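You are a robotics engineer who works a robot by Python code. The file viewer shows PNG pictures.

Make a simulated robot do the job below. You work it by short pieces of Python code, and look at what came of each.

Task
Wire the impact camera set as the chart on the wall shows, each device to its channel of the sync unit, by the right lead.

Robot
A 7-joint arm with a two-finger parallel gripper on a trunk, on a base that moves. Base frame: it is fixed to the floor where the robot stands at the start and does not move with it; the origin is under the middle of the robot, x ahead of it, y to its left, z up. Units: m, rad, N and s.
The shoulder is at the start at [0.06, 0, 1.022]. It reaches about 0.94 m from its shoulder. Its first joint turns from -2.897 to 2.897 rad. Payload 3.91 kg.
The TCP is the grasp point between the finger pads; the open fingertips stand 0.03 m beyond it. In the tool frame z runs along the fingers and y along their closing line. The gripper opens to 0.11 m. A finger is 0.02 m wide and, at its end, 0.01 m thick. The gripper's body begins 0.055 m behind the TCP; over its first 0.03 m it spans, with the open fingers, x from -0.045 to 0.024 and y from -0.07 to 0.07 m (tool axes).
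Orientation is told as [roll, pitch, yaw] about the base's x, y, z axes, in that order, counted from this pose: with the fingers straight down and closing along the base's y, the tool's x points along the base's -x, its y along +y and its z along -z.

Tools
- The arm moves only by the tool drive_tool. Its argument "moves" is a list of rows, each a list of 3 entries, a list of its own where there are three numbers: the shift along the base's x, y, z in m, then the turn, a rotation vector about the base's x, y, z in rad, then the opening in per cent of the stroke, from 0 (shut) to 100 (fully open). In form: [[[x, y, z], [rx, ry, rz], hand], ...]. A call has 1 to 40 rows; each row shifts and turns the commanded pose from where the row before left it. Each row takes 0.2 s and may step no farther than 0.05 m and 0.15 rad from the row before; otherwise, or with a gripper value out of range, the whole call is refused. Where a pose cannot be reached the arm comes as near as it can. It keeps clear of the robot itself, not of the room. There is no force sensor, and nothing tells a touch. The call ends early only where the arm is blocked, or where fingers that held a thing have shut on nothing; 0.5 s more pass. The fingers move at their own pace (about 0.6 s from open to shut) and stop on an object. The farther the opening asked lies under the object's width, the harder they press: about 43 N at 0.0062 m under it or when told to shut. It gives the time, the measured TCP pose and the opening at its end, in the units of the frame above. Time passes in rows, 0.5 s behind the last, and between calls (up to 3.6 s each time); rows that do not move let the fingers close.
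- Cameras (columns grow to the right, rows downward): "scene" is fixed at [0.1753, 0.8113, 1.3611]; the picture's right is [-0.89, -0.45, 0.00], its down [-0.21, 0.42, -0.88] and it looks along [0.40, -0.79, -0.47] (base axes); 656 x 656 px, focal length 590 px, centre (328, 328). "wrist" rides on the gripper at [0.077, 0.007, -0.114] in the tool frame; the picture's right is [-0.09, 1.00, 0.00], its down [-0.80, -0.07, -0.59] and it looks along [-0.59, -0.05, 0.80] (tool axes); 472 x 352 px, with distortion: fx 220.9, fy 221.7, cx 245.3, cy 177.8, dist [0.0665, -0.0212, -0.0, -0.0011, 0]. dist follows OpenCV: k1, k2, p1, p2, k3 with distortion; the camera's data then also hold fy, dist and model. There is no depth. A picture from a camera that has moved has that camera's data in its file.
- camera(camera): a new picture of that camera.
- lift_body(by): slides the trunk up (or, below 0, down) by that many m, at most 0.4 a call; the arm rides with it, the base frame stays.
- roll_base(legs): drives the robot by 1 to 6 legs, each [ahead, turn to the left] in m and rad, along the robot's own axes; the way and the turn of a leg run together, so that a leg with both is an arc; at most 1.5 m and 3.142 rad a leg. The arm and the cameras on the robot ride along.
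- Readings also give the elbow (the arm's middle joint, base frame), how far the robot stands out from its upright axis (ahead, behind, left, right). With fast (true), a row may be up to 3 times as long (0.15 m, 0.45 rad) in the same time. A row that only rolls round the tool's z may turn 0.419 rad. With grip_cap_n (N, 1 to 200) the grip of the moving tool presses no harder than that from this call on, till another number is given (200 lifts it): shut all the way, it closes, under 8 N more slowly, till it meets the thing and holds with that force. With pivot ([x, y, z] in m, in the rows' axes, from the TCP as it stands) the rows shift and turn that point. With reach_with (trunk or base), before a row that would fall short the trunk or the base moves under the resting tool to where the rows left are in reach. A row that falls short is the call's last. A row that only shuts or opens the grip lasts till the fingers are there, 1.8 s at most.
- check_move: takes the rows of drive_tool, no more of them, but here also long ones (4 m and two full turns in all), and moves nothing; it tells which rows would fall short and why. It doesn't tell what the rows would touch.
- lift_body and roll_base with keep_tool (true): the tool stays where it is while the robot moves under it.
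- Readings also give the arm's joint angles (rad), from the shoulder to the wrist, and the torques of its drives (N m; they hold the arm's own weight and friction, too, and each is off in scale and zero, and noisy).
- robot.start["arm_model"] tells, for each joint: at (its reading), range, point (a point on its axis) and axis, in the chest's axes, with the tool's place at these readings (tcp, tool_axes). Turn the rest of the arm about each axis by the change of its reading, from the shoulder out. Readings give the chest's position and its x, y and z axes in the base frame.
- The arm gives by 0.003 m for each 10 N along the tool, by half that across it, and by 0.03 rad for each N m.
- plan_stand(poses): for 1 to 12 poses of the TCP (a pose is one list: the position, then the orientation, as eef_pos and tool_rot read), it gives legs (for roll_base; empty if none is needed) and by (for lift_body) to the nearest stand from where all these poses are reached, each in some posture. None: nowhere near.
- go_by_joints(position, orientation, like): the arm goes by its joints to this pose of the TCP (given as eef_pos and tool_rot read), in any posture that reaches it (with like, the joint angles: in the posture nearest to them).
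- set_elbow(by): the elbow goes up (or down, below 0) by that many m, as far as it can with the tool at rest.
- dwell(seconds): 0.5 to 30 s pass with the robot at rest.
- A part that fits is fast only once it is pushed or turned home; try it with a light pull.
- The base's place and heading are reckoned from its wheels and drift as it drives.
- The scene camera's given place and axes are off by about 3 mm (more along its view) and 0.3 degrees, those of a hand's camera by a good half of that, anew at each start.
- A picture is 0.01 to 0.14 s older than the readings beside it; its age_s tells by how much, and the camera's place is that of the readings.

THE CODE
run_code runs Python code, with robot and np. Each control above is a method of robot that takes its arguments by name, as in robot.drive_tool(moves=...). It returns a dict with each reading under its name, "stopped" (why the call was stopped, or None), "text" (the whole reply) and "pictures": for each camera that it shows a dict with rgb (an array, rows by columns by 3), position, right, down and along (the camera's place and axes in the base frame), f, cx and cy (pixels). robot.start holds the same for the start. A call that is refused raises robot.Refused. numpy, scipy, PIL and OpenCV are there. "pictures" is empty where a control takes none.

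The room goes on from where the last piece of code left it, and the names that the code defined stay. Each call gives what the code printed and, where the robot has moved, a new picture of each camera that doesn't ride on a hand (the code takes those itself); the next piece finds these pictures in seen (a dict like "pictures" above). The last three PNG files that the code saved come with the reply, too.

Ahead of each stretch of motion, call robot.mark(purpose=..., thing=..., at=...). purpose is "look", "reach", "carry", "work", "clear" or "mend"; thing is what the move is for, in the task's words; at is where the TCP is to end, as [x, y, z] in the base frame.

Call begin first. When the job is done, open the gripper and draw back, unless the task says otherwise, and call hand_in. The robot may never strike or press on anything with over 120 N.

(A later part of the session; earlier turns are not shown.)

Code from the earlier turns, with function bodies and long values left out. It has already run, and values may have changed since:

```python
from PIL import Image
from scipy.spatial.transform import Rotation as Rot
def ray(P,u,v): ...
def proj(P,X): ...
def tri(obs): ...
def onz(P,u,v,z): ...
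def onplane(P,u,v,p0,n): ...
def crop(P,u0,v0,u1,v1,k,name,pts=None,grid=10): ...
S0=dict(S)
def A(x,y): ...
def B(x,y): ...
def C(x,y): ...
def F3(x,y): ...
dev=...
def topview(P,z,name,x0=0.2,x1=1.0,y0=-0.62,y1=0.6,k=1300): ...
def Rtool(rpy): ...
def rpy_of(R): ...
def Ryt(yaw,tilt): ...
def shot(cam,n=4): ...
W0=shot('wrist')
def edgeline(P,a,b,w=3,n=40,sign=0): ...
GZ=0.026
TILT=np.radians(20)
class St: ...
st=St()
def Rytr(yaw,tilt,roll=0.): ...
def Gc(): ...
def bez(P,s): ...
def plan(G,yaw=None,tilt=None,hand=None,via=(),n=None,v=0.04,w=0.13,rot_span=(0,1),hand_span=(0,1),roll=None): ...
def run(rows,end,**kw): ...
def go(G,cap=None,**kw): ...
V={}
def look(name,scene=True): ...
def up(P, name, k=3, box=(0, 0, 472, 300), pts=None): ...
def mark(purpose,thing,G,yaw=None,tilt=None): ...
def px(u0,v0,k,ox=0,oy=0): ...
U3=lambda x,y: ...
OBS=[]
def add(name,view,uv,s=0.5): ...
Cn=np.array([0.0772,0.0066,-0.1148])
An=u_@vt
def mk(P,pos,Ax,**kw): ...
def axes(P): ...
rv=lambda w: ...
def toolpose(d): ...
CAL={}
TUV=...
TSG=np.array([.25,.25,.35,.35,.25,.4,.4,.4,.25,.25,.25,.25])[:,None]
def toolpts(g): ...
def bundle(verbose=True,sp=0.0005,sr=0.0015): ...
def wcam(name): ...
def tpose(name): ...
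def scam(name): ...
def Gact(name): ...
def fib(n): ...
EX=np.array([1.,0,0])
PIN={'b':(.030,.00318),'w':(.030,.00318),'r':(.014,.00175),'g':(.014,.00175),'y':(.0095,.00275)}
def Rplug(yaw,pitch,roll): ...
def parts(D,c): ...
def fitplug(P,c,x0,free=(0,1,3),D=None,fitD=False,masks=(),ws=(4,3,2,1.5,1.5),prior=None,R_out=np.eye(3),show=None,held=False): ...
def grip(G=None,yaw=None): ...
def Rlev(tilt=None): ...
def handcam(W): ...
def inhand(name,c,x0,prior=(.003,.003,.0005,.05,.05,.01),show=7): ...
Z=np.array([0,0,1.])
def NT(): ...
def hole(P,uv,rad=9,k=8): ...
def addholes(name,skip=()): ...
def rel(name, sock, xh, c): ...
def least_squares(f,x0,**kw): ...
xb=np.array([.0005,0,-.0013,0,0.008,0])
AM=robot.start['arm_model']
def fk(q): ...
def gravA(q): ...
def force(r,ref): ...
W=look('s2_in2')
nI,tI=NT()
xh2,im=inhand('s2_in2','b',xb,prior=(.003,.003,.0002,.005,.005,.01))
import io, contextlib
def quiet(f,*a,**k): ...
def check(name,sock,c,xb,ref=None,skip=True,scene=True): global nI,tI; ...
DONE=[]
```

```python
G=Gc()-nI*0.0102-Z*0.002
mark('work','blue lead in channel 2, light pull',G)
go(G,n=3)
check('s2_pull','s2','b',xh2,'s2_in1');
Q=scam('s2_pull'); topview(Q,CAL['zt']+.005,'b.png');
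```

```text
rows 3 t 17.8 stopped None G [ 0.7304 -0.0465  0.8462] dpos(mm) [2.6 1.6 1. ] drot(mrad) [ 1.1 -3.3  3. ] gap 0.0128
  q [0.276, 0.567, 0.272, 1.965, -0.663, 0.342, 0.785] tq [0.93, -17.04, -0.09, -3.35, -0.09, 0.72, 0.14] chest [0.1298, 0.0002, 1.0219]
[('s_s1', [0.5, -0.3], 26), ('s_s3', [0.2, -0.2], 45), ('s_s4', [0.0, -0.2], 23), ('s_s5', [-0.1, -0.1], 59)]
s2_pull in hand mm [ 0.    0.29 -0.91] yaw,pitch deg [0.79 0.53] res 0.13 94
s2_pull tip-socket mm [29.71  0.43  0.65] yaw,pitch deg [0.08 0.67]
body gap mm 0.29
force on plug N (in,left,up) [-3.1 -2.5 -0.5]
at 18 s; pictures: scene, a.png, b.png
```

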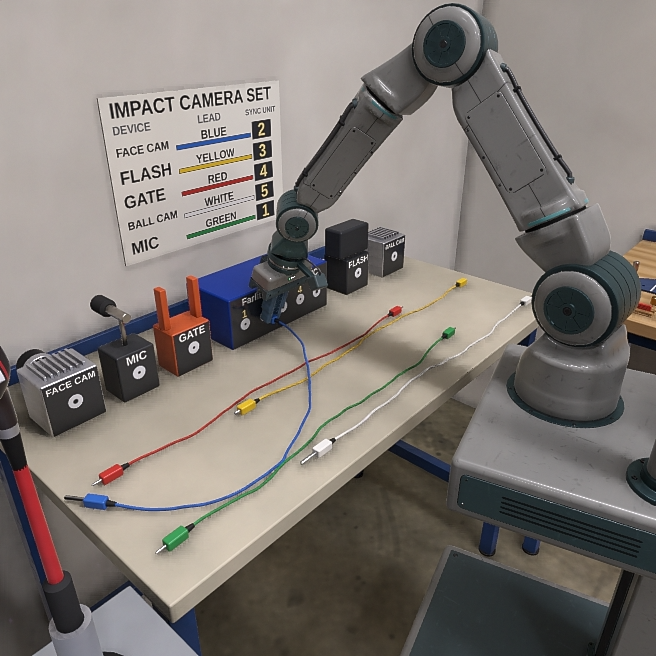

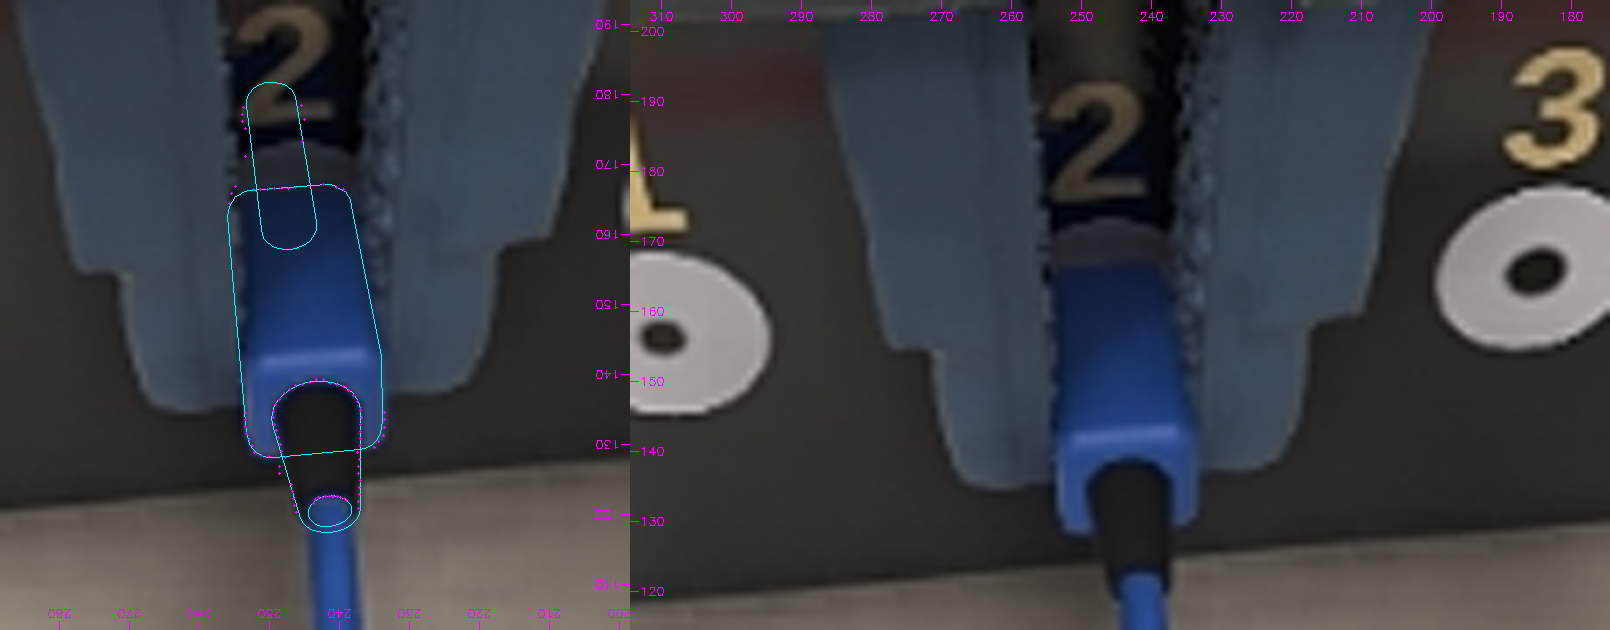

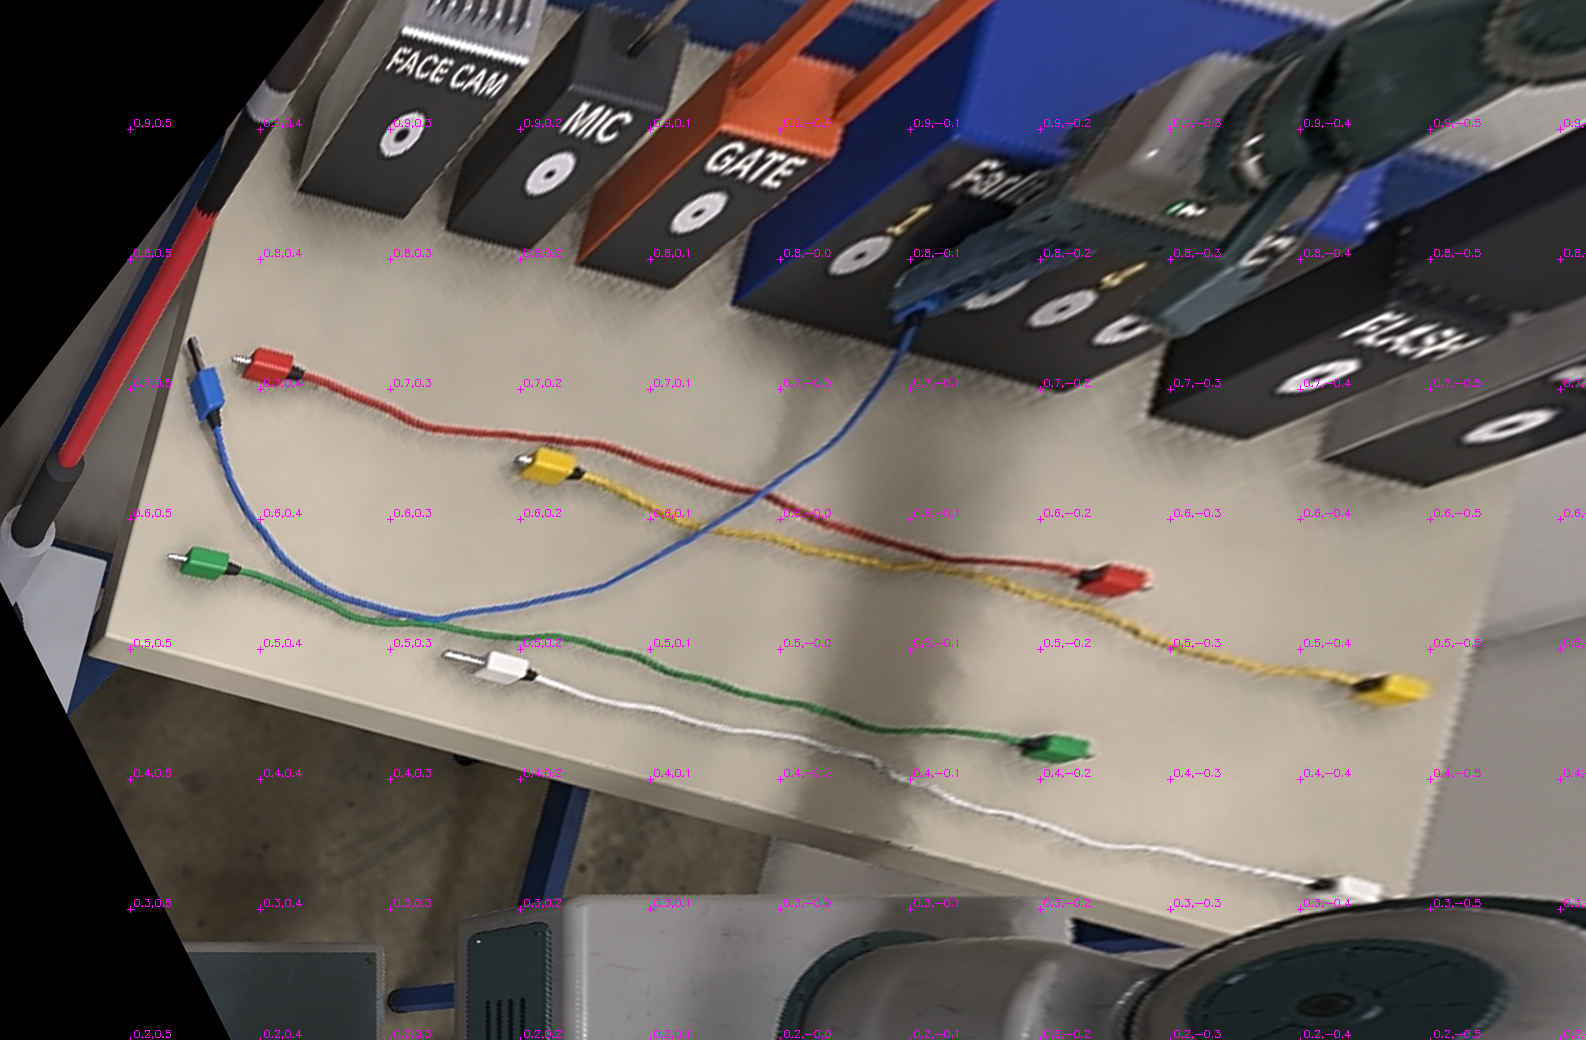

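```python
DONE.append('s2')
def ZG(): return CAL['zt']+CAL['hp']+0.0010
def leave_to(G,yaw,thing_from,thing_to,hand=22,h=0.085,**kw):
    # let go, rise off the plug and flow on to the next hover
    g0=Gc(); d=np.array([np.cos(yaw),np.sin(yaw),0])
    mark('clear',thing_from,g0)
    run([[[0,0,0],[0,0,0],24.]],(st.p,st.R,st.yaw,st.tilt,24.,st.roll))
    rows,end=plan(G,yaw=yaw,tilt=TILT,hand=hand,via=[g0+Z*h-nI*0.035,(g0+G)/2-nI*0.03+Z*0.05,G+Z*0.04],rot_span=(0.2,1),hand_span=(.4,.41),**kw)
    c=robot.check_move(moves=rows)['text']; print(c); assert c.startswith('every')
    mark('reach',thing_to,G,yaw); return run(rows,end)
def ontable(name,c,xy,yaw,cam='W',ws=(6,4,3,2,1.5,1.5)):
    P=wcam(name) if cam=='W' else scam(name)
    x,rms,n,im=fitplug(P,c,[xy[0],xy[1],CAL['zt']+CAL['hp'],yaw,0,0],ws=ws if cam=='W' else (2,1.5,1.2),show=7 if cam=='W' else None)
    print(name,c,x[:3],np.degrees(x[3]).round(2),rms.round(2),n); return x[:6],im
x,_=ontable('s2_pull','y',CAL['X']['p_yL'],np.radians(78),'S')
d=np.array([np.cos(x[3]),np.sin(x[3]),0])
leave_to(x[:3]+Z*0.045-d*0.008,x[3],'blue lead','yellow lead',hand=19)
W=look('yelL_hover'); x,im=ontable('yelL_hover','y',x[:2],x[3]); Image.fromarray(im).save('b.png'); up(W,'a.png');
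```

```text
s2_pull y [0.6401 0.1788 0.8093] 74.64 0.18 69
rows 1 t 18.4 stopped None G [ 0.7304 -0.0465  0.8462] dpos(mm) [ 0.9  0.8 -0.1] drot(mrad) [-0.9  0.3  2. ] gap 0.0267
  q [0.274, 0.567, 0.271, 1.967, -0.665, 0.342, 0.787] tq [-0.56, -18.15, 1.0, -5.31, -0.15, -0.13, 0.13] chest [0.1294, 0.0001, 1.0218]
every row is in reach
rows 20 t 22.8 stopped None G [0.638  0.1711 0.8543] dpos(mm) [ 0.2  2.6 -0.8] drot(mrad) [ 0.7 -1.2  5. ] gap 0.0209
  q [0.578, 0.771, 1.038, 2.058, -0.705, 0.539, -0.468] tq [0.17, -15.67, 6.38, -4.27, -0.06, -0.18, 0.04] chest [0.1295, 0.0001, 1.0216]
 cam in cmd tool [  74.5652    6.5913 -115.2027] [-0.5917 -0.0473  0.8048] [-0.083   0.9965 -0.0026]
yelL_hover y [0.6398 0.1792 0.8093] 75.54 0.15 137
at 23 s; pictures: scene, b.png, a.png
```

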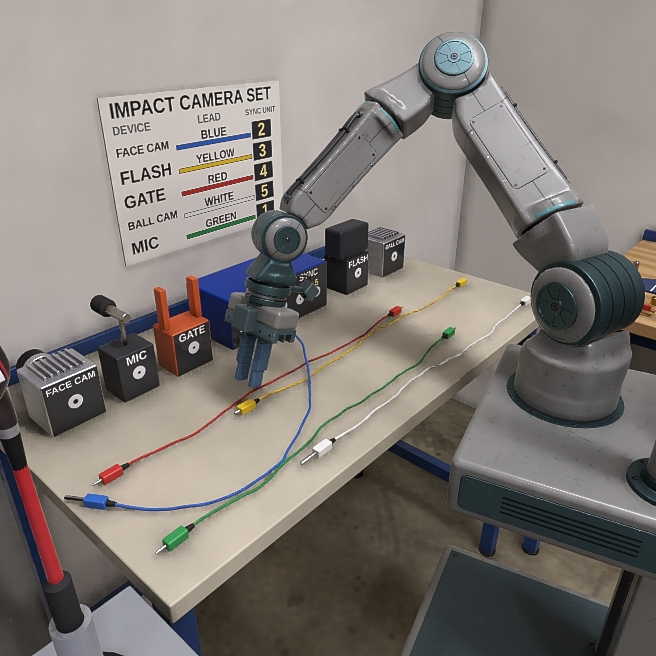

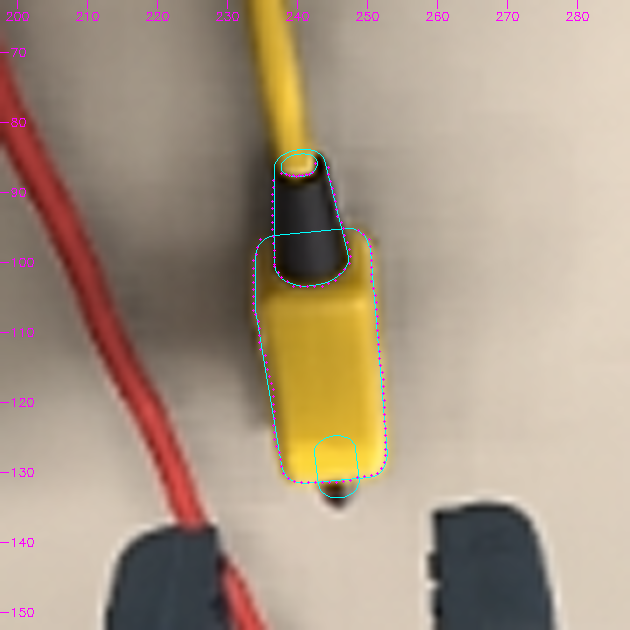

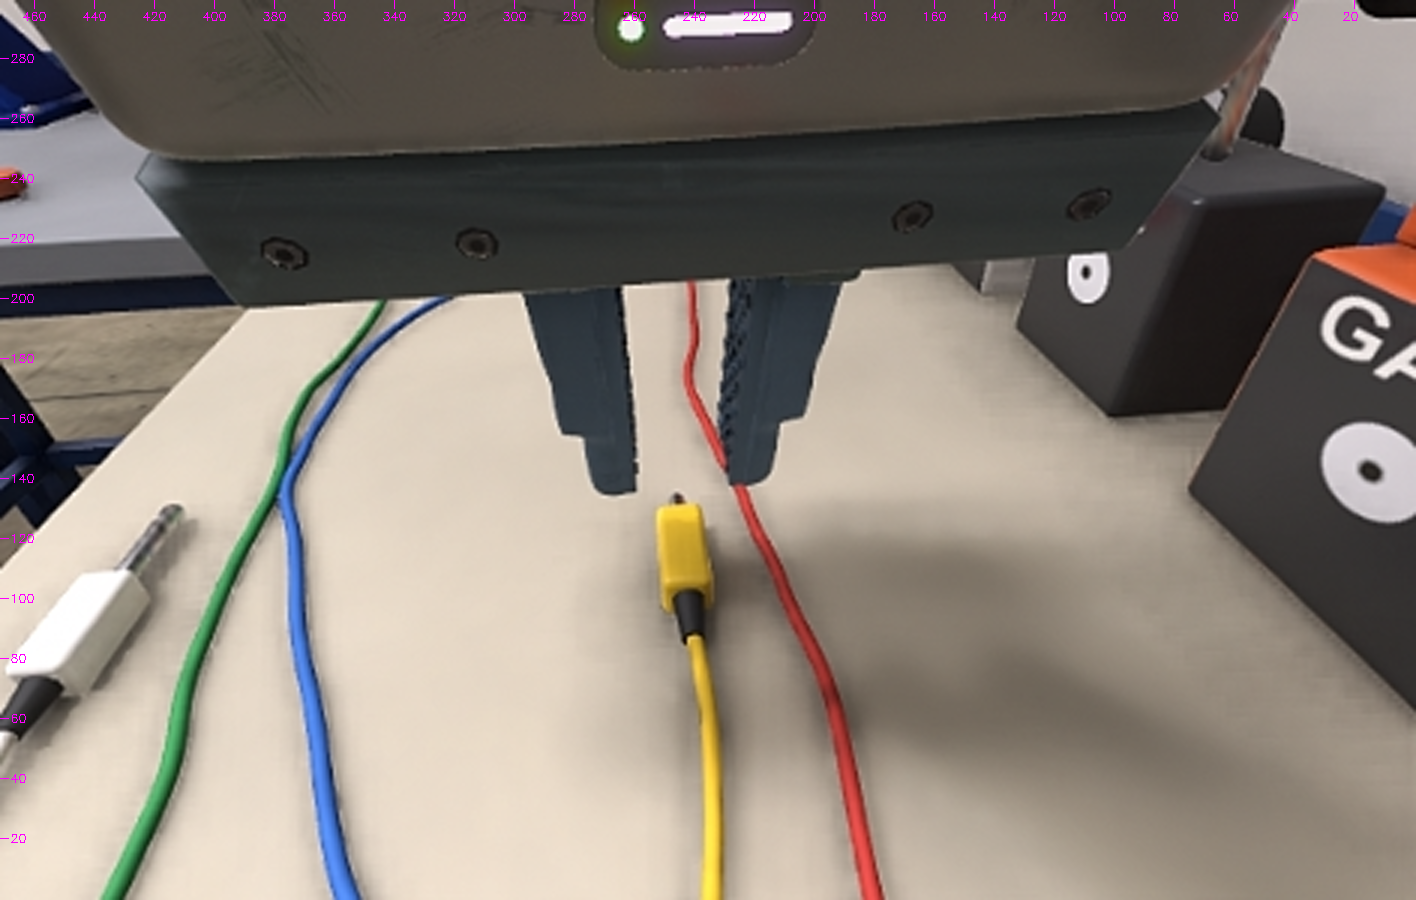

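```python
def grasp(hover,name,c,x,thing,dz=0.,back=0.):
    p,R=tpose(hover); off=Gact(hover)-Gc(); dy=Rot.from_matrix(R@st.R.T).as_rotvec()[2]
    d=np.array([np.cos(x[3]),np.sin(x[3]),0])
    G=np.array([x[0],x[1],ZG()+dz])-off*[1,1,.7]-d*back; print('off',off*1e3)
    mark('reach',thing,G,x[3])
    rows,end=plan(G,yaw=x[3]-dy,via=[G+Z*0.028,G+Z*0.014],n=5 if abs(x[3]-st.yaw)<.3 else None,rot_span=(0,.7))
    rows+=[[[0,0,0],[0,0,0],rows[-1][2]],[[0,0,0],[0,0,0],0.]]; run(rows,end[:4]+(0.,)+end[5:])
    W=quiet(look,name)
    z0=0.5*(CAL['zt']+CAL['hp']-Gact(name)[2])+0.5*(CAL['zt']+CAL['hp']-(Gc()+off)[2]); print('z0',z0)
    xh,im=inhand(name,c,[back,0,z0,0,0.004,0],prior=(.003,.003,.0003,.005,.005,.01))
    Image.fromarray(np.hstack([im[::-1,::-1],up(W,None,7,(175,105,315,195))])).save('a.png'); return xh
addholes('yelL_hover'); add('p_yL','yelL_hover',proj(wcam('yelL_hover'),x[:3]),.2)
xw,im=ontable('yelL_hover','w',CAL['X']['p_wL'],np.radians(77))
add('t_gateL','yelL_hover',U3(1190,492),.8); add('t_micR','yelL_hover',U3(1112,416),.8); add('t_micR','S',dev['mic'][1]); add('t_micL','yelL_hover',U3(1016,328),.8); add('t_micL','S',dev['mic'][0])
bundle(); nI,tI=NT()
x,im=ontable('yelL_hover','y',x[:2],x[3])
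xy_=grasp('yelL_hover','yelL_grip','y',x,'yellow lead')
```

```text
[('s_gate', [2.3, 0.8], 41), ('s_mic', [1.6, 0.5], 10)]
yelL_hover w [0.4854 0.2151 0.8093] 75.49 0.19 231
cost 35.5 n 199
mount mm [ 3.94  0.52 -3.98] [0.47 0.3  1.22] deg [ 0.08 -0.18  0.02] [0.06 0.12 0.06]
scene mm [ 1.5  2.9 -1.4] deg [-0.1   0.07  0.04] K [-0.0004 -0.0792  0.2241 -0.0007]
zt,hp,hs,yaw,d,pitch [ 0.8042  0.0058  0.0428 -0.257   0.7352  0.0499] -14.72 [1.37 0.52 0.42 1.27 0.62 0.16]
finger [0.0096 0.0006 0.0271] [ 0.0247 -0.0678  0.0245  0.0446]
blueR_down rms 0.25 [] [-0.4  0.3  0.   0.7  0.1  0.2]
blueR_grip rms 0.03 [] [-0.5 -0.4  0.1 -0.2 -0.4 -0.6]
blueR_hover rms 0.21 [] [ 0.7  0.1 -0.   0.  -0.1  1.3]
rolled rms 0.22 [] [ 0.3 -0.2 -0.  -0.5 -1.   0.1]
s2_in1 rms 0.02 [] [ 0.1  0.2 -0.8 -0.6  0.5  0. ]
s2_in2 rms 0.02 [] [-0.4 -0.  -0.2 -0.2  0.2 -0.1]
s2_in3 rms 0.03 [] [-0.3 -0.1 -0.   0.4 -0.  -0. ]
s2_in4 rms 0.03 [] [ 0.2  0.5  0.5  0.4 -0.2  0.1]
s2_pre rms 0.16 [] [-0.1  0.1  0.3 -0.3 -0.1  0.3]
s2_pull rms 0.02 [] [ 0.3 -0.2 -0.   0.3 -0.2  0.1]
start rms 0.22 [] [-1.  -0.  -0.1 -0.4  0.4  0.4]
yelL_hover rms 0.12 [] [ 0.3 -0.3  0.   0.1  0.3 -1.1]
S rms 0.24 [] 
yelL_hover y [0.6401 0.1787 0.81  ] 75.51 0.16 137
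off [0.3409 2.1678 0.151 ]
rows 7 t 24.6 stopped None G [0.6397 0.1765 0.8109] dpos(mm) [ 0.2  0.5 -0. ] drot(mrad) [0.6 2.7 6.5] gap 0.0128
  q [0.496, 0.836, 0.932, 2.054, -0.798, 0.459, -0.415] tq [0.23, -16.62, 6.0, -3.39, 0.0, -0.27, 0.04] chest [0.1294, 0.0001, 1.0219]
z0 -0.0013405774375850887
yelL_grip in hand mm [ 0.21 -0.02 -1.13] yaw,pitch deg [ 0.37 -0.05] res 0.15 86
at 25 s; pictures: scene, a.png
```

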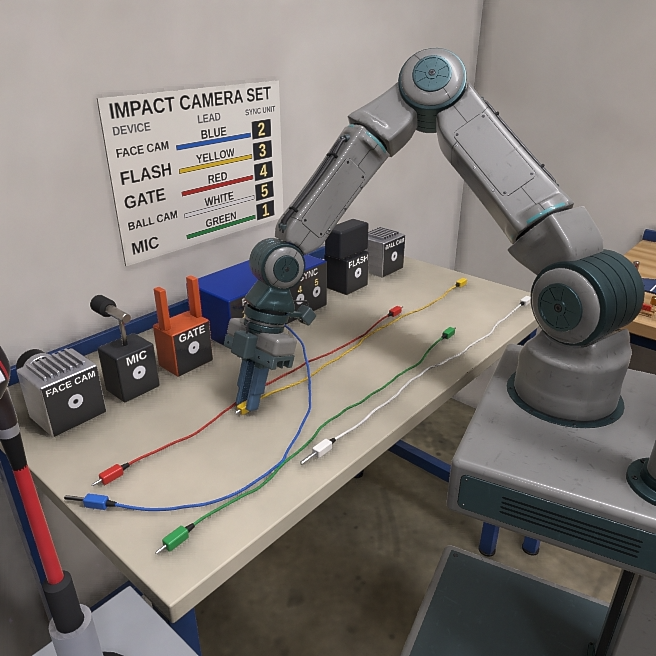

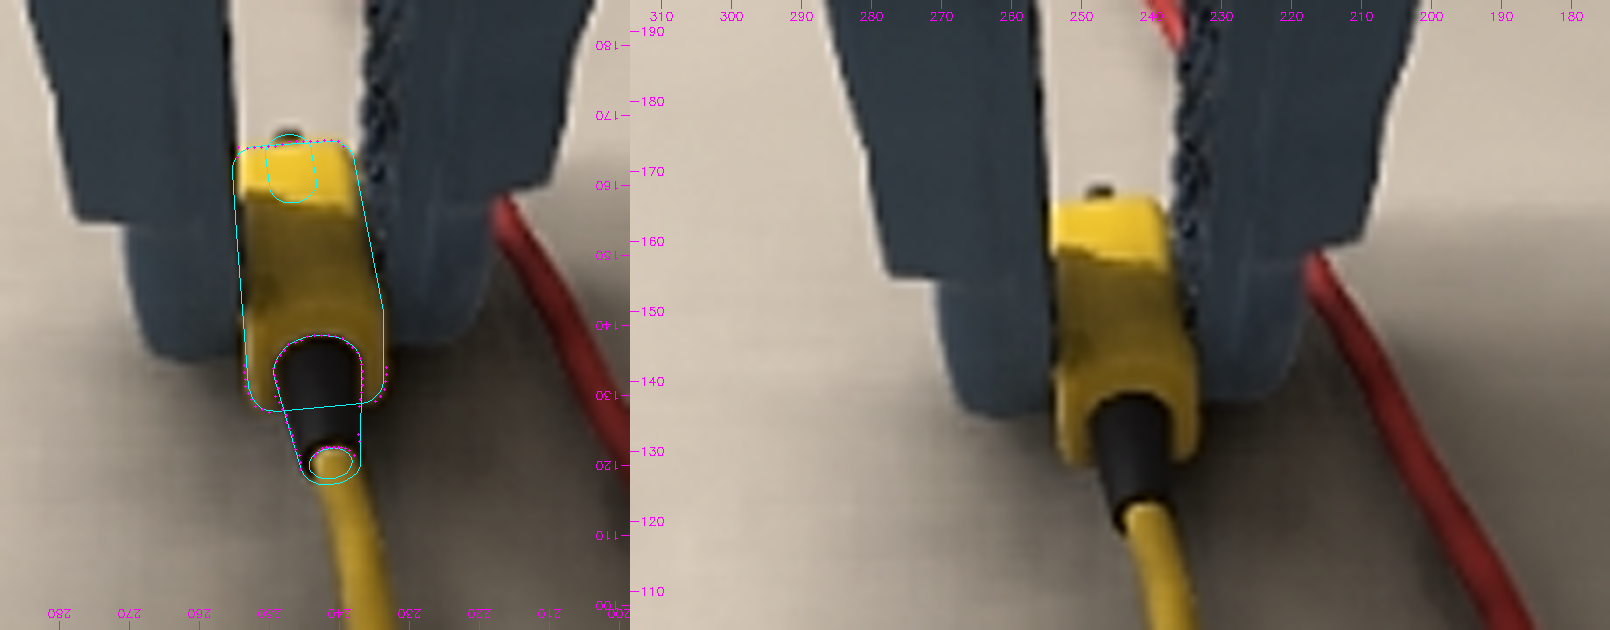

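```python
Cfix=CAL['C']-Cn
def bundle(verbose=True,sp=0.0006,sr=0.0012):
    views=sorted({o[1] for o in OBS}-{'S'}); names=sorted({o[0] for o in OBS})
    zc={'t':0.804,'p':0.81,'s':0.847}
    X0=[]
    for n in names:
        o=[o for o in OBS if o[0]==n][0]; P=S0 if o[1]=='S' else V[o[1]]['W']; X0.append(CAL['X'][n] if n in CAL['X'] else onz(P,*o[2],zc.get(n[0],0.88)))
    TP={v:toolpose(V[v]) for v in views}
    ng=31
    x0=np.concatenate([Cfix,np.zeros(13),[0.804,0.006,0.043,np.radians(-14.8),0.735,0.05],[.0093,0,.027,-.02,-.02,.024,-.067,.024,.045],np.zeros(6*len(views)),np.ravel(X0)])
    byv={v:[o for o in OBS if o[1]==v] for v in views+['S']}
    idx={v:[names.index(o[0]) for o in byv[v]] for v in byv}; uv={v:np.array([o[2] for o in byv[v]]) for v in byv}; sg={v:np.array([o[3] for o in byv[v]])[:,None] for v in byv}
    AS=axes(S0); kind=np.array([n[0] for n in names]); si=[names.index(f's_s{i}') for i in range(1,6)]
    def cams(x):
        C=Cn+x[0:3]; A=rv(x[3:6])@An; K=dict(f=220.9*(1+x[12]),fy=221.7*(1+x[12]),cx=244.8+x[13],cy=177.3+x[14])
        out={'S':mk(S0,S0['position']+x[6:9],rv(x[9:12])@AS,f=590.2*(1+x[15]),cx=327.5,cy=327.5)}; tp={}
        E=x[ng:ng+6*len(views)].reshape(-1,6); RE=Rot.from_rotvec(E[:,3:]).as_matrix()
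        for i,v in enumerate(views):
            p=TP[v][0]+E[i,:3]; R=RE[i]@TP[v][1]; tp[v]=(p,R)
            out[v]=mk(V[v]['W'],p+R@C,R@A,**K)
        return out,C,A,K,tp
    def f(x):
        cs,C,A,K,tp=cams(x); X=x[ng+6*len(views):].reshape(-1,3); res=[]
        for v in byv: res.append(((np.atleast_2d(proj(cs[v],X[idx[v]]))-uv[v])/sg[v]).ravel())
        res+= [(x[0:3]-Cfix)/0.0001,x[3:6]/0.004,x[6:9]/0.004,x[9:12]/0.005,[x[12]/0.002,x[13]/.5,x[14]/.5,x[15]/0.002,(x[17]-0.007)/0.001,x[23]/0.0003]]
        for i,v in enumerate(views):
            e=x[ng+6*i:ng+6*i+6]; k=3 if v=='start' else 1; res+=[e[:3]/(sp*np.array([k,k,1])),e[3:]/sr]
        nn=np.array([np.cos(x[19]),np.sin(x[19]),0]); tt=np.array([-nn[1],nn[0],0])
        res+=[(X[kind=='t',2]-x[16])/.0004,(X[kind=='p',2]-x[16]-x[17])/.0004,(X[kind=='s',2]-x[16]-x[18])/.0001,(X[kind=='s']@nn-x[20])/.0002,(-np.diff(X[si]@tt)-x[21])/.00005,np.diff(X[si]@nn)/.00005,(X[kind=='t']@nn-x[20]-.002)/.0005]
        res.append((proj(mk(W0,C,A,**K),toolpts(x[22:31]))-TUV)/TSG)
        return np.concatenate([np.ravel(r) for r in res])
    sol=least_squares(f,x0,x_scale='jac'); x=sol.x
    cs,C,A,K,tp=cams(x); X=x[ng+6*len(views):].reshape(-1,3)
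    CAL.update(cs=cs,C=C,A=A,K=K,tp=tp,X=dict(zip(names,X)),zt=x[16],hp=x[17],hs=x[18],yaw=x[19],d=x[20],pitch=x[21],g=x[22:31])
    print('cost',round(sol.cost,1),'n',len(sol.fun)-len(x),'zt,hp,hs,yaw,d,pitch',x[16:22])
    for v in byv:
        e=np.atleast_2d(proj(cs[v],X[idx[v]]))-uv[v]; bad=[(o[0],np.round(q,1)) for o,q in zip(byv[v],e) if np.abs(q).max()>1]
        if bad or v==verbose: print(v,'rms',np.sqrt((e**2).mean()).round(2),bad,(x[ng+6*views.index(v):][:6]*1e3).round(1) if v!='S' else '')
bundle(); nI,tI=NT()
def carry(sock,c,xh,thing,via,stand=0.010,**kw):
    G=CAL['X']['s_'+sock]-nI*(0.015+PIN[c][0]+stand+xh[0])-Z*xh[2]-[0.0008,0.0008,0]
    rows,end=plan(G,yaw=CAL['yaw']-0.003,via=via(Gc(),G),**{**dict(rot_span=(0.1,0.9),v=0.035),**kw})
    t=robot.check_move(moves=rows)['text']; print(t); assert t.startswith('every')
    mark('carry',thing,G,CAL['yaw']); run(rows,end)
carry('s3','y',xy_,'yellow lead to channel 3',lambda g0,G:[g0+Z*0.20,(g0+G)/2+Z*0.22-nI*0.01,G-nI*0.035+Z*0.08])
e,a,xy2=check('s3_pre','s3','y',xy_,skip=False); up(V['s3_pre']['W'],'b.png');
```

```text
cost 31.5 n 209 zt,hp,hs,yaw,d,pitch [ 0.8043  0.0057  0.0429 -0.2573  0.7351  0.0499]
rolled rms 0.23 [('p_yL', array([-1. , -0.3]))] [ 0.3 -0.2  0.  -0.4 -0.6  0.1]
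every row is in reach
rows 20 t 29.1 stopped None G [ 0.7001 -0.0895  0.8484] dpos(mm) [0.1 1.2 1.7] drot(mrad) [1.2 0.8 0.7] gap 0.0128
  q [0.464, 0.531, 0.374, 2.054, -0.756, 0.316, 0.782] tq [-0.15, -17.08, 1.63, -4.83, -0.21, -0.26, 0.08] chest [0.1293, 0.0001, 1.0218]
[('s_s1', [0.3, -0.2], 23), ('s_s3', [-0.5, -0.2], 39), ('s_s4', [-0.7, -0.2], 20), ('s_s5', [-1.1, -0.1], 50)]
s3_pre in hand mm [ 0.2  -0.04 -1.12] yaw,pitch deg [ 0.48 -0.36] res 0.13 90
s3_pre tip-socket mm [-10.     0.72  -0.22] yaw,pitch deg [-0.11 -0.5 ]
body gap mm 19.5
at 29 s; pictures: scene, a.png, b.png
```

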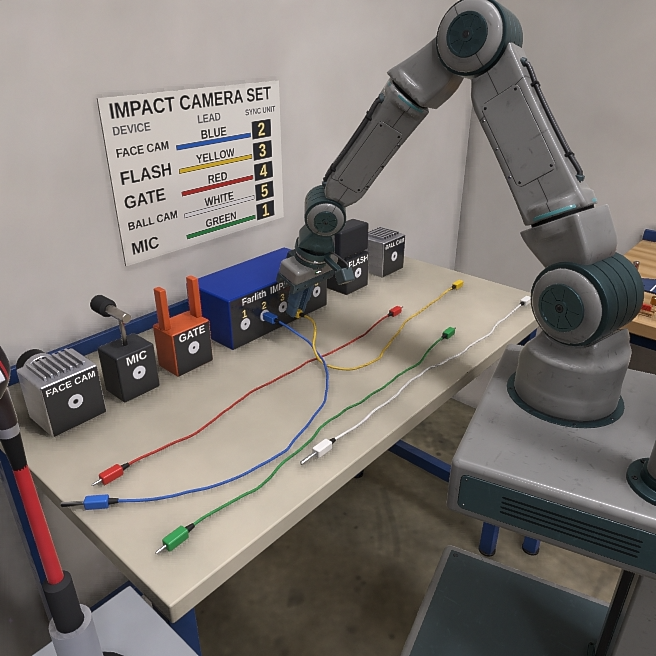

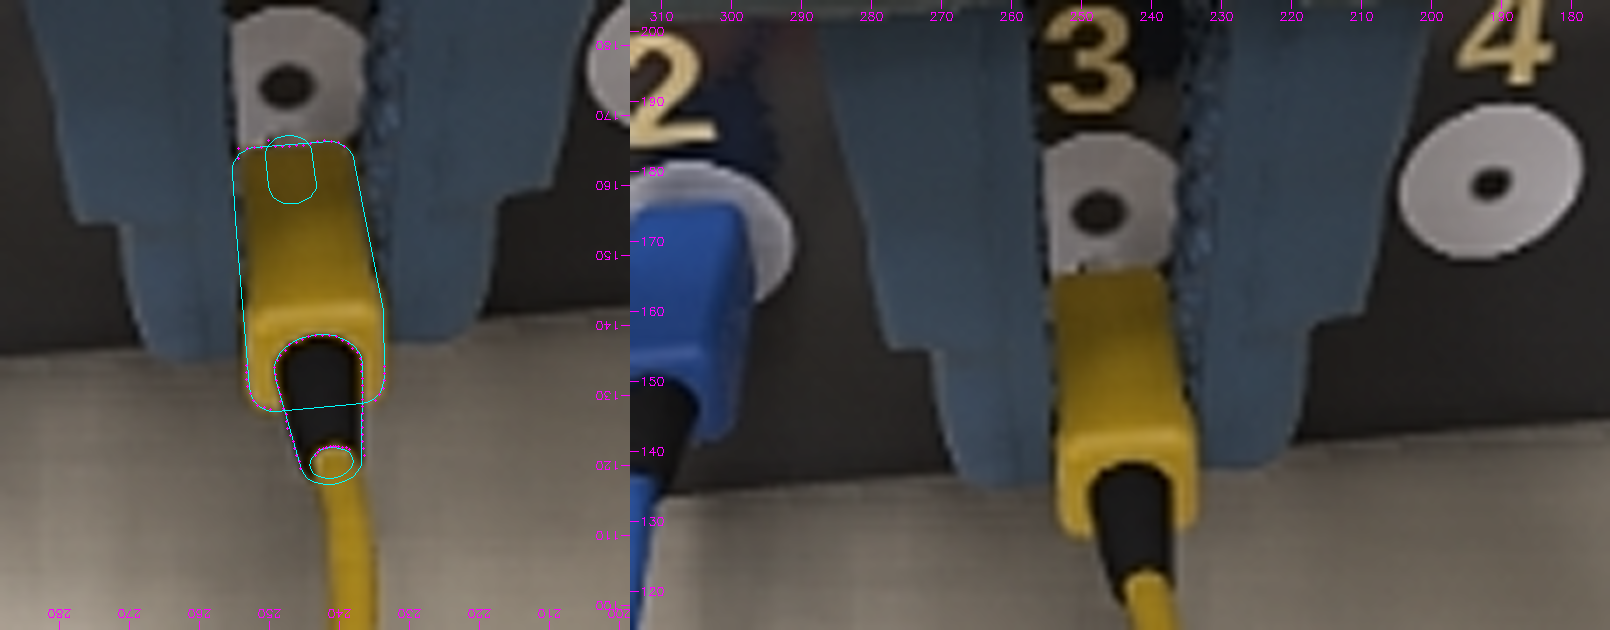

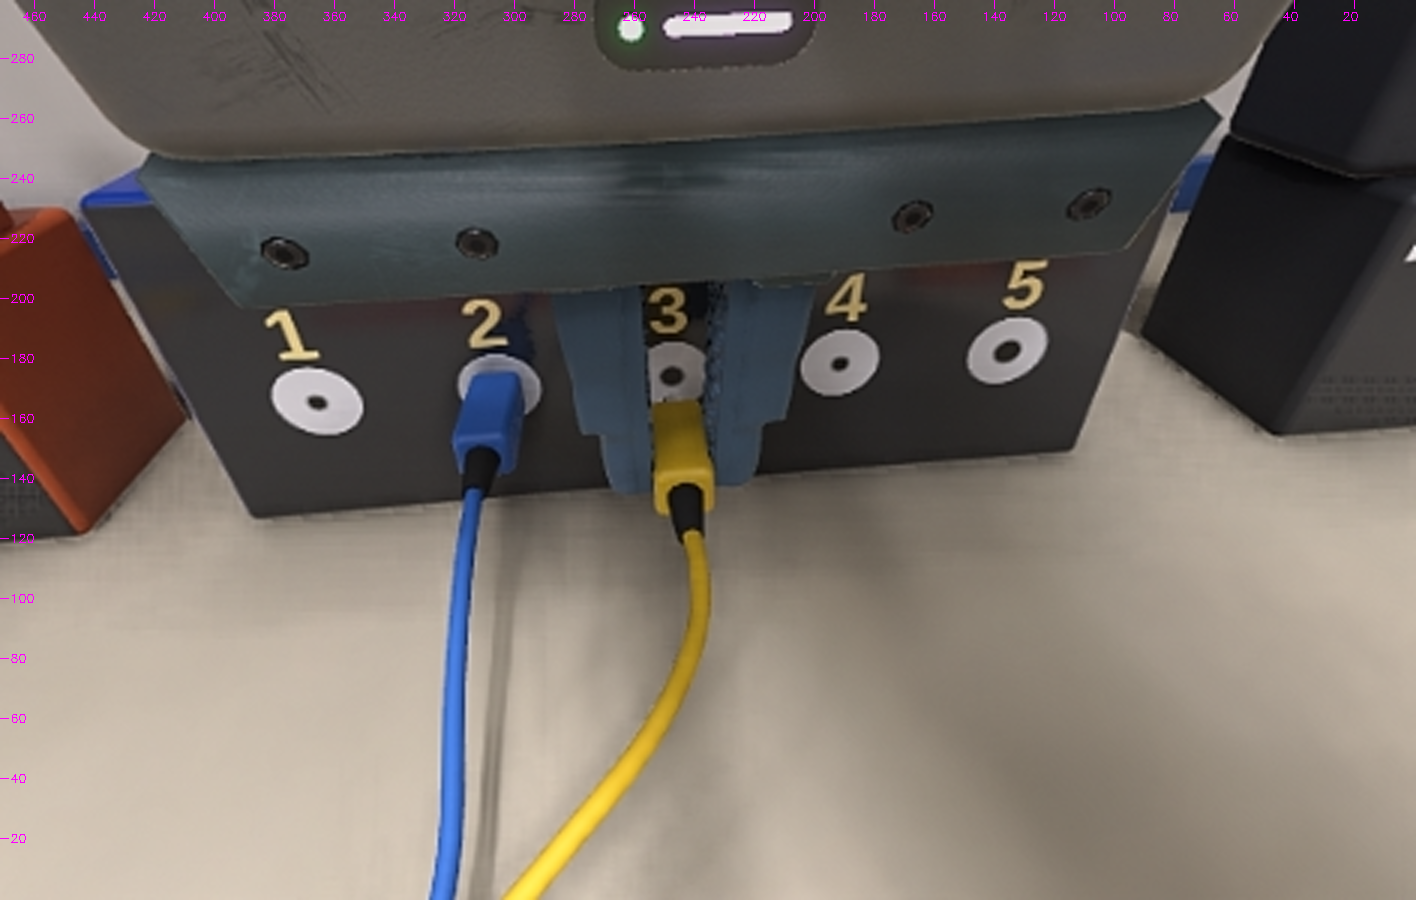

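```python
z0=CAL['zt']+CAL['hp']-Gact('blueR_grip')[2]
xb,im=inhand('blueR_grip','b',[0,0,z0,0,0.004,0],prior=(.003,.003,.0003,.005,.005,.01)); xb[3]=0
for v in('s2_in1','s2_in3','s2_pull'): rel(v,'s2',xb,'b')
def enter(e,depth,thing,a=None):
    mark('work',thing,Gc()+nI*(depth-e[0]))
    return go(Gc()+nI*(depth-e[0])-tI*e[1]-Z*e[2],via=[Gc()+nI*(-e[0]*.3)-tI*e[1]-Z*e[2],Gc()+nI*(-e[0]*.7)-tI*e[1]-Z*e[2]],n=5)
xm=(xy_+xy2)/2; xm[3]=0; e,a=rel('s3_pre','s3',xm,'y')
enter(e,0.004,'yellow lead into channel 3')
e,a,xy2=check('s3_in1','s3','y',xy_,'s3_pre')
```

```text
blueR_grip in hand mm [-0.01 -0.07 -0.08] yaw,pitch deg [0.4 0.8] res 0.11 110
s2_in1 tip-socket mm [5.18 0.03 0.33] yaw,pitch deg [0.32 0.96]
s2_in3 tip-socket mm [30.49  0.07  0.23] yaw,pitch deg [-0.04  0.05]
s2_pull tip-socket mm [30.35  0.05  0.52] yaw,pitch deg [0.07 0.93]
s3_pre tip-socket mm [-9.99  0.73 -0.16] yaw,pitch deg [-0.11 -0.34]
rows 5 t 30.3 stopped None G [ 0.7134 -0.0938  0.8485] dpos(mm) [-1.7  2.  -0.1] drot(mrad) [2.5 5.6 0.7] gap 0.0128
  q [0.478, 0.557, 0.393, 2.007, -0.738, 0.347, 0.75] tq [0.82, -17.12, 1.9, -6.72, -0.29, -0.7, 0.1] chest [0.1285, 0.0007, 1.0212]
[('s_face', [3.8, 1.6], 2), ('s_s1', [-0.1, -0.5], 25), ('s_s4', [-0.1, -0.4], 22), ('s_s5', [-0.1, -0.5], 54)]
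s3_in1 in hand mm [-0.14  0.   -1.16] yaw,pitch deg [ 0.49 -0.39] res 0.12 92
s3_in1 tip-socket mm [ 1.97 -0.22  0.92] yaw,pitch deg [-0.08 -0.7 ]
body gap mm 7.53
force on plug N (in,left,up) [ 5.  -0.4 -2.4]
at 30 s; pictures: scene, a.png
```

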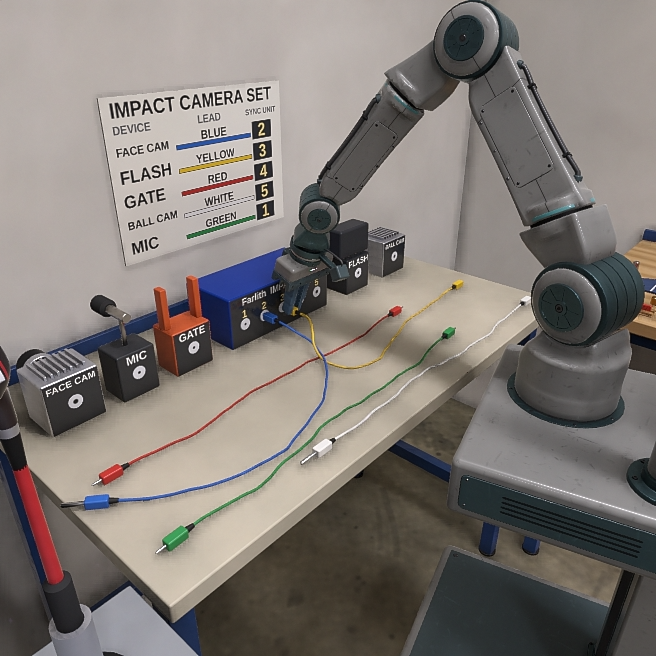

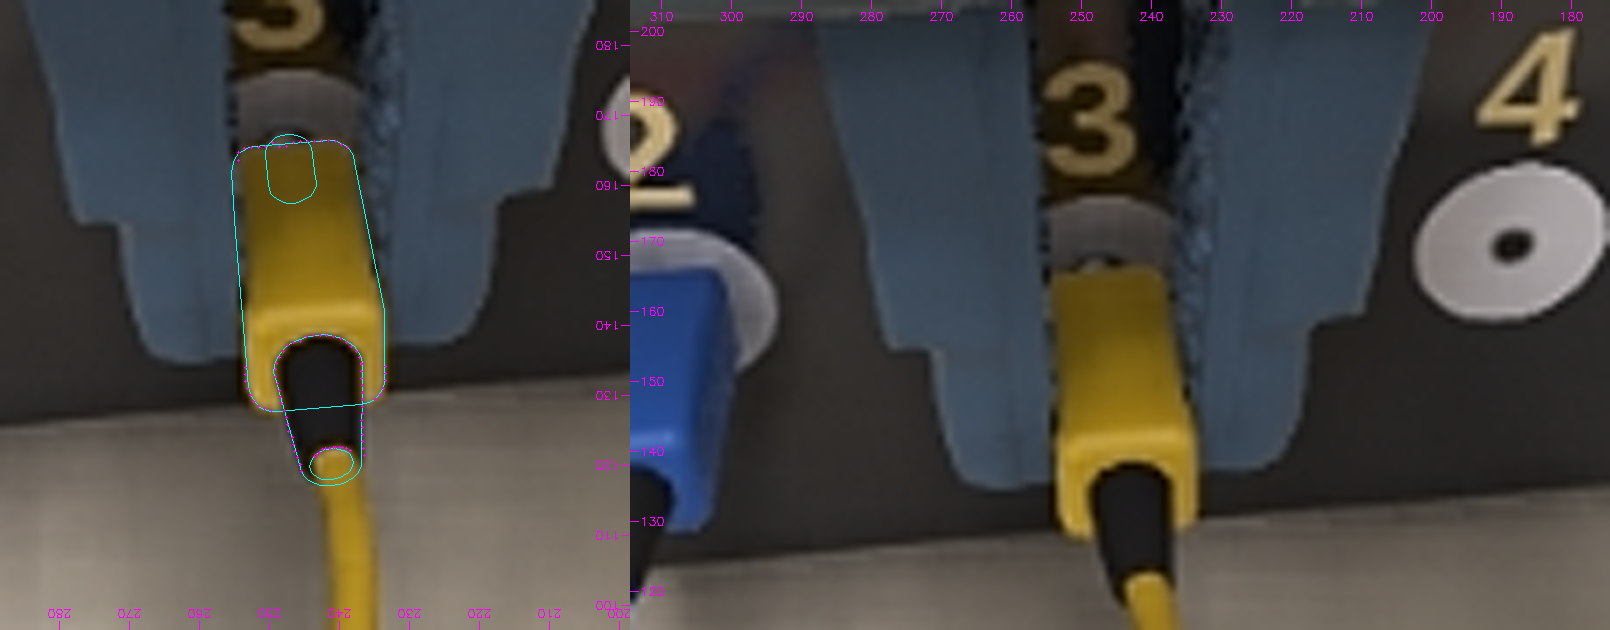

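```python
def addholes(name,skip=()):
    P=wcam(name); OBS[:]=[o for o in OBS if not(o[1]==name and o[0][0]=='s')]; out=[]
    for k,X in CAL['X'].items():
        d=X-P['position']
        if k[0]!='s' or k in skip or d@P['along']<.62*np.linalg.norm(d): continue
        uv=proj(P,X)
        if 95<uv[0]<392 and uv[1]>214-(uv[0]-95)*.064: continue
        h=hole(P,uv)
        if h and h[1]>5: add(k,name,h[0],.12); out.append((k,(h[0]-uv).round(1).tolist(),round(float(h[1]))))
    print(out)
addholes('s3_in1',skip=('s_s2','s_s3')); bundle('s3_in1'); nI,tI=NT()
e,a=rel('s3_in1','s3',xy2,'y'); rel('s3_pre','s3',xm,'y')
Q=scam('s3_pre'); Q2=scam('s3_in1')
Image.fromarray(np.hstack([crop(Q,270,292,310,325,16,None),crop(Q2,270,292,310,325,16,None)])).save('a.png')
W=V['s3_in1']['W']; Wb=dict(W); Wb['rgb']=np.clip(W['flt']*2.2,0,255).astype(np.uint8)
xl=np.array([*CAL['X']['p_yL'],np.radians(75.5),0,0]); 
Image.fromarray(np.hstack([up(Wb,None,20,(230,152,262,184)),crop(S0,228,394,260,426,20,None,proj(CAL['cs']['S'],[xl[:3]+Rplug(*xl[3:])@EX*s for s in(.015,.0245)]))])).save('b.png')
```

```text
[('s_s1', [0.0, -0.1], 25), ('s_s4', [-0.0, 0.0], 22), ('s_s5', [0.0, 0.0], 54)]
cost 33.4 n 223 zt,hp,hs,yaw,d,pitch [ 0.8043  0.0057  0.0429 -0.2574  0.7349  0.0499]
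rolled rms 0.23 [('p_yL', array([-1. , -0.3]))] [ 0.3 -0.2  0.  -0.3 -0.5  0.1]
s3_in1 rms 0.01 [] [ 0.2  0.   0.3 -0.2 -0.  -0. ]
s3_in1 tip-socket mm [ 2.06 -0.2   0.44] yaw,pitch deg [-0.15 -0.7 ]
s3_pre tip-socket mm [-9.99  0.73 -0.16] yaw,pitch deg [-0.11 -0.34]
at 30 s; pictures: a.png, b.png
```

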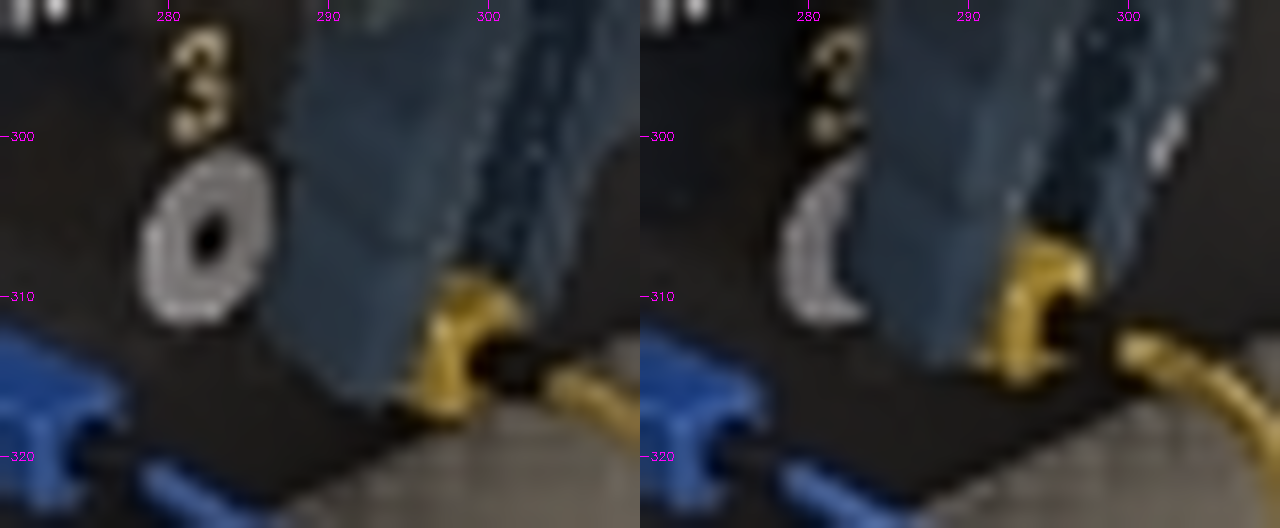

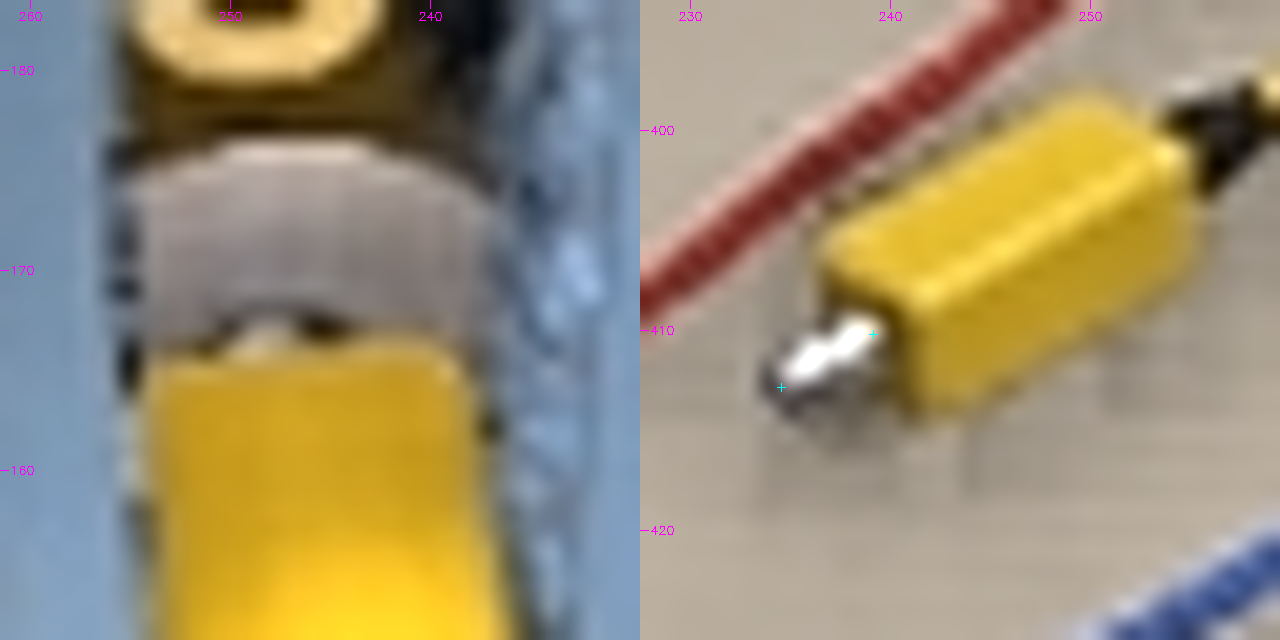

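```python
G=Gc()+nI*0.013+Z*0.0015
mark('work','yellow lead into channel 3',G)
go(G,via=[Gc()+nI*0.004+Z*0.0013],n=5)
e,a,xy2=check('s3_in2','s3','y',xy_,'s3_pre')
```

```text
rows 5 t 31.7 stopped None G [ 0.726  -0.0971  0.85  ] dpos(mm) [-7.2  3.5 -1.3] drot(mrad) [ 2.7 21.1 -0.7] gap 0.0128
  q [0.496, 0.581, 0.415, 1.967, -0.716, 0.387, 0.717] tq [0.32, -19.99, 2.11, -13.0, -1.06, -2.94, 0.03] chest [0.1279, -0.0005, 1.0228]
[('s_s1', [-0.0, -0.1], 26), ('s_s4', [-0.0, -0.1], 22), ('s_s5', [-0.1, -0.1], 55)]
s3_in2 in hand mm [ 0.06 -0.   -1.1 ] yaw,pitch deg [ 0.45 -0.45] res 0.1 88
s3_in2 tip-socket mm [ 9.18 -0.02  0.38] yaw,pitch deg [-0.2  -1.63]
body gap mm 0.32
force on plug N (in,left,up) [17.7  0.7 -1.7]
at 32 s; pictures: scene, a.png
```

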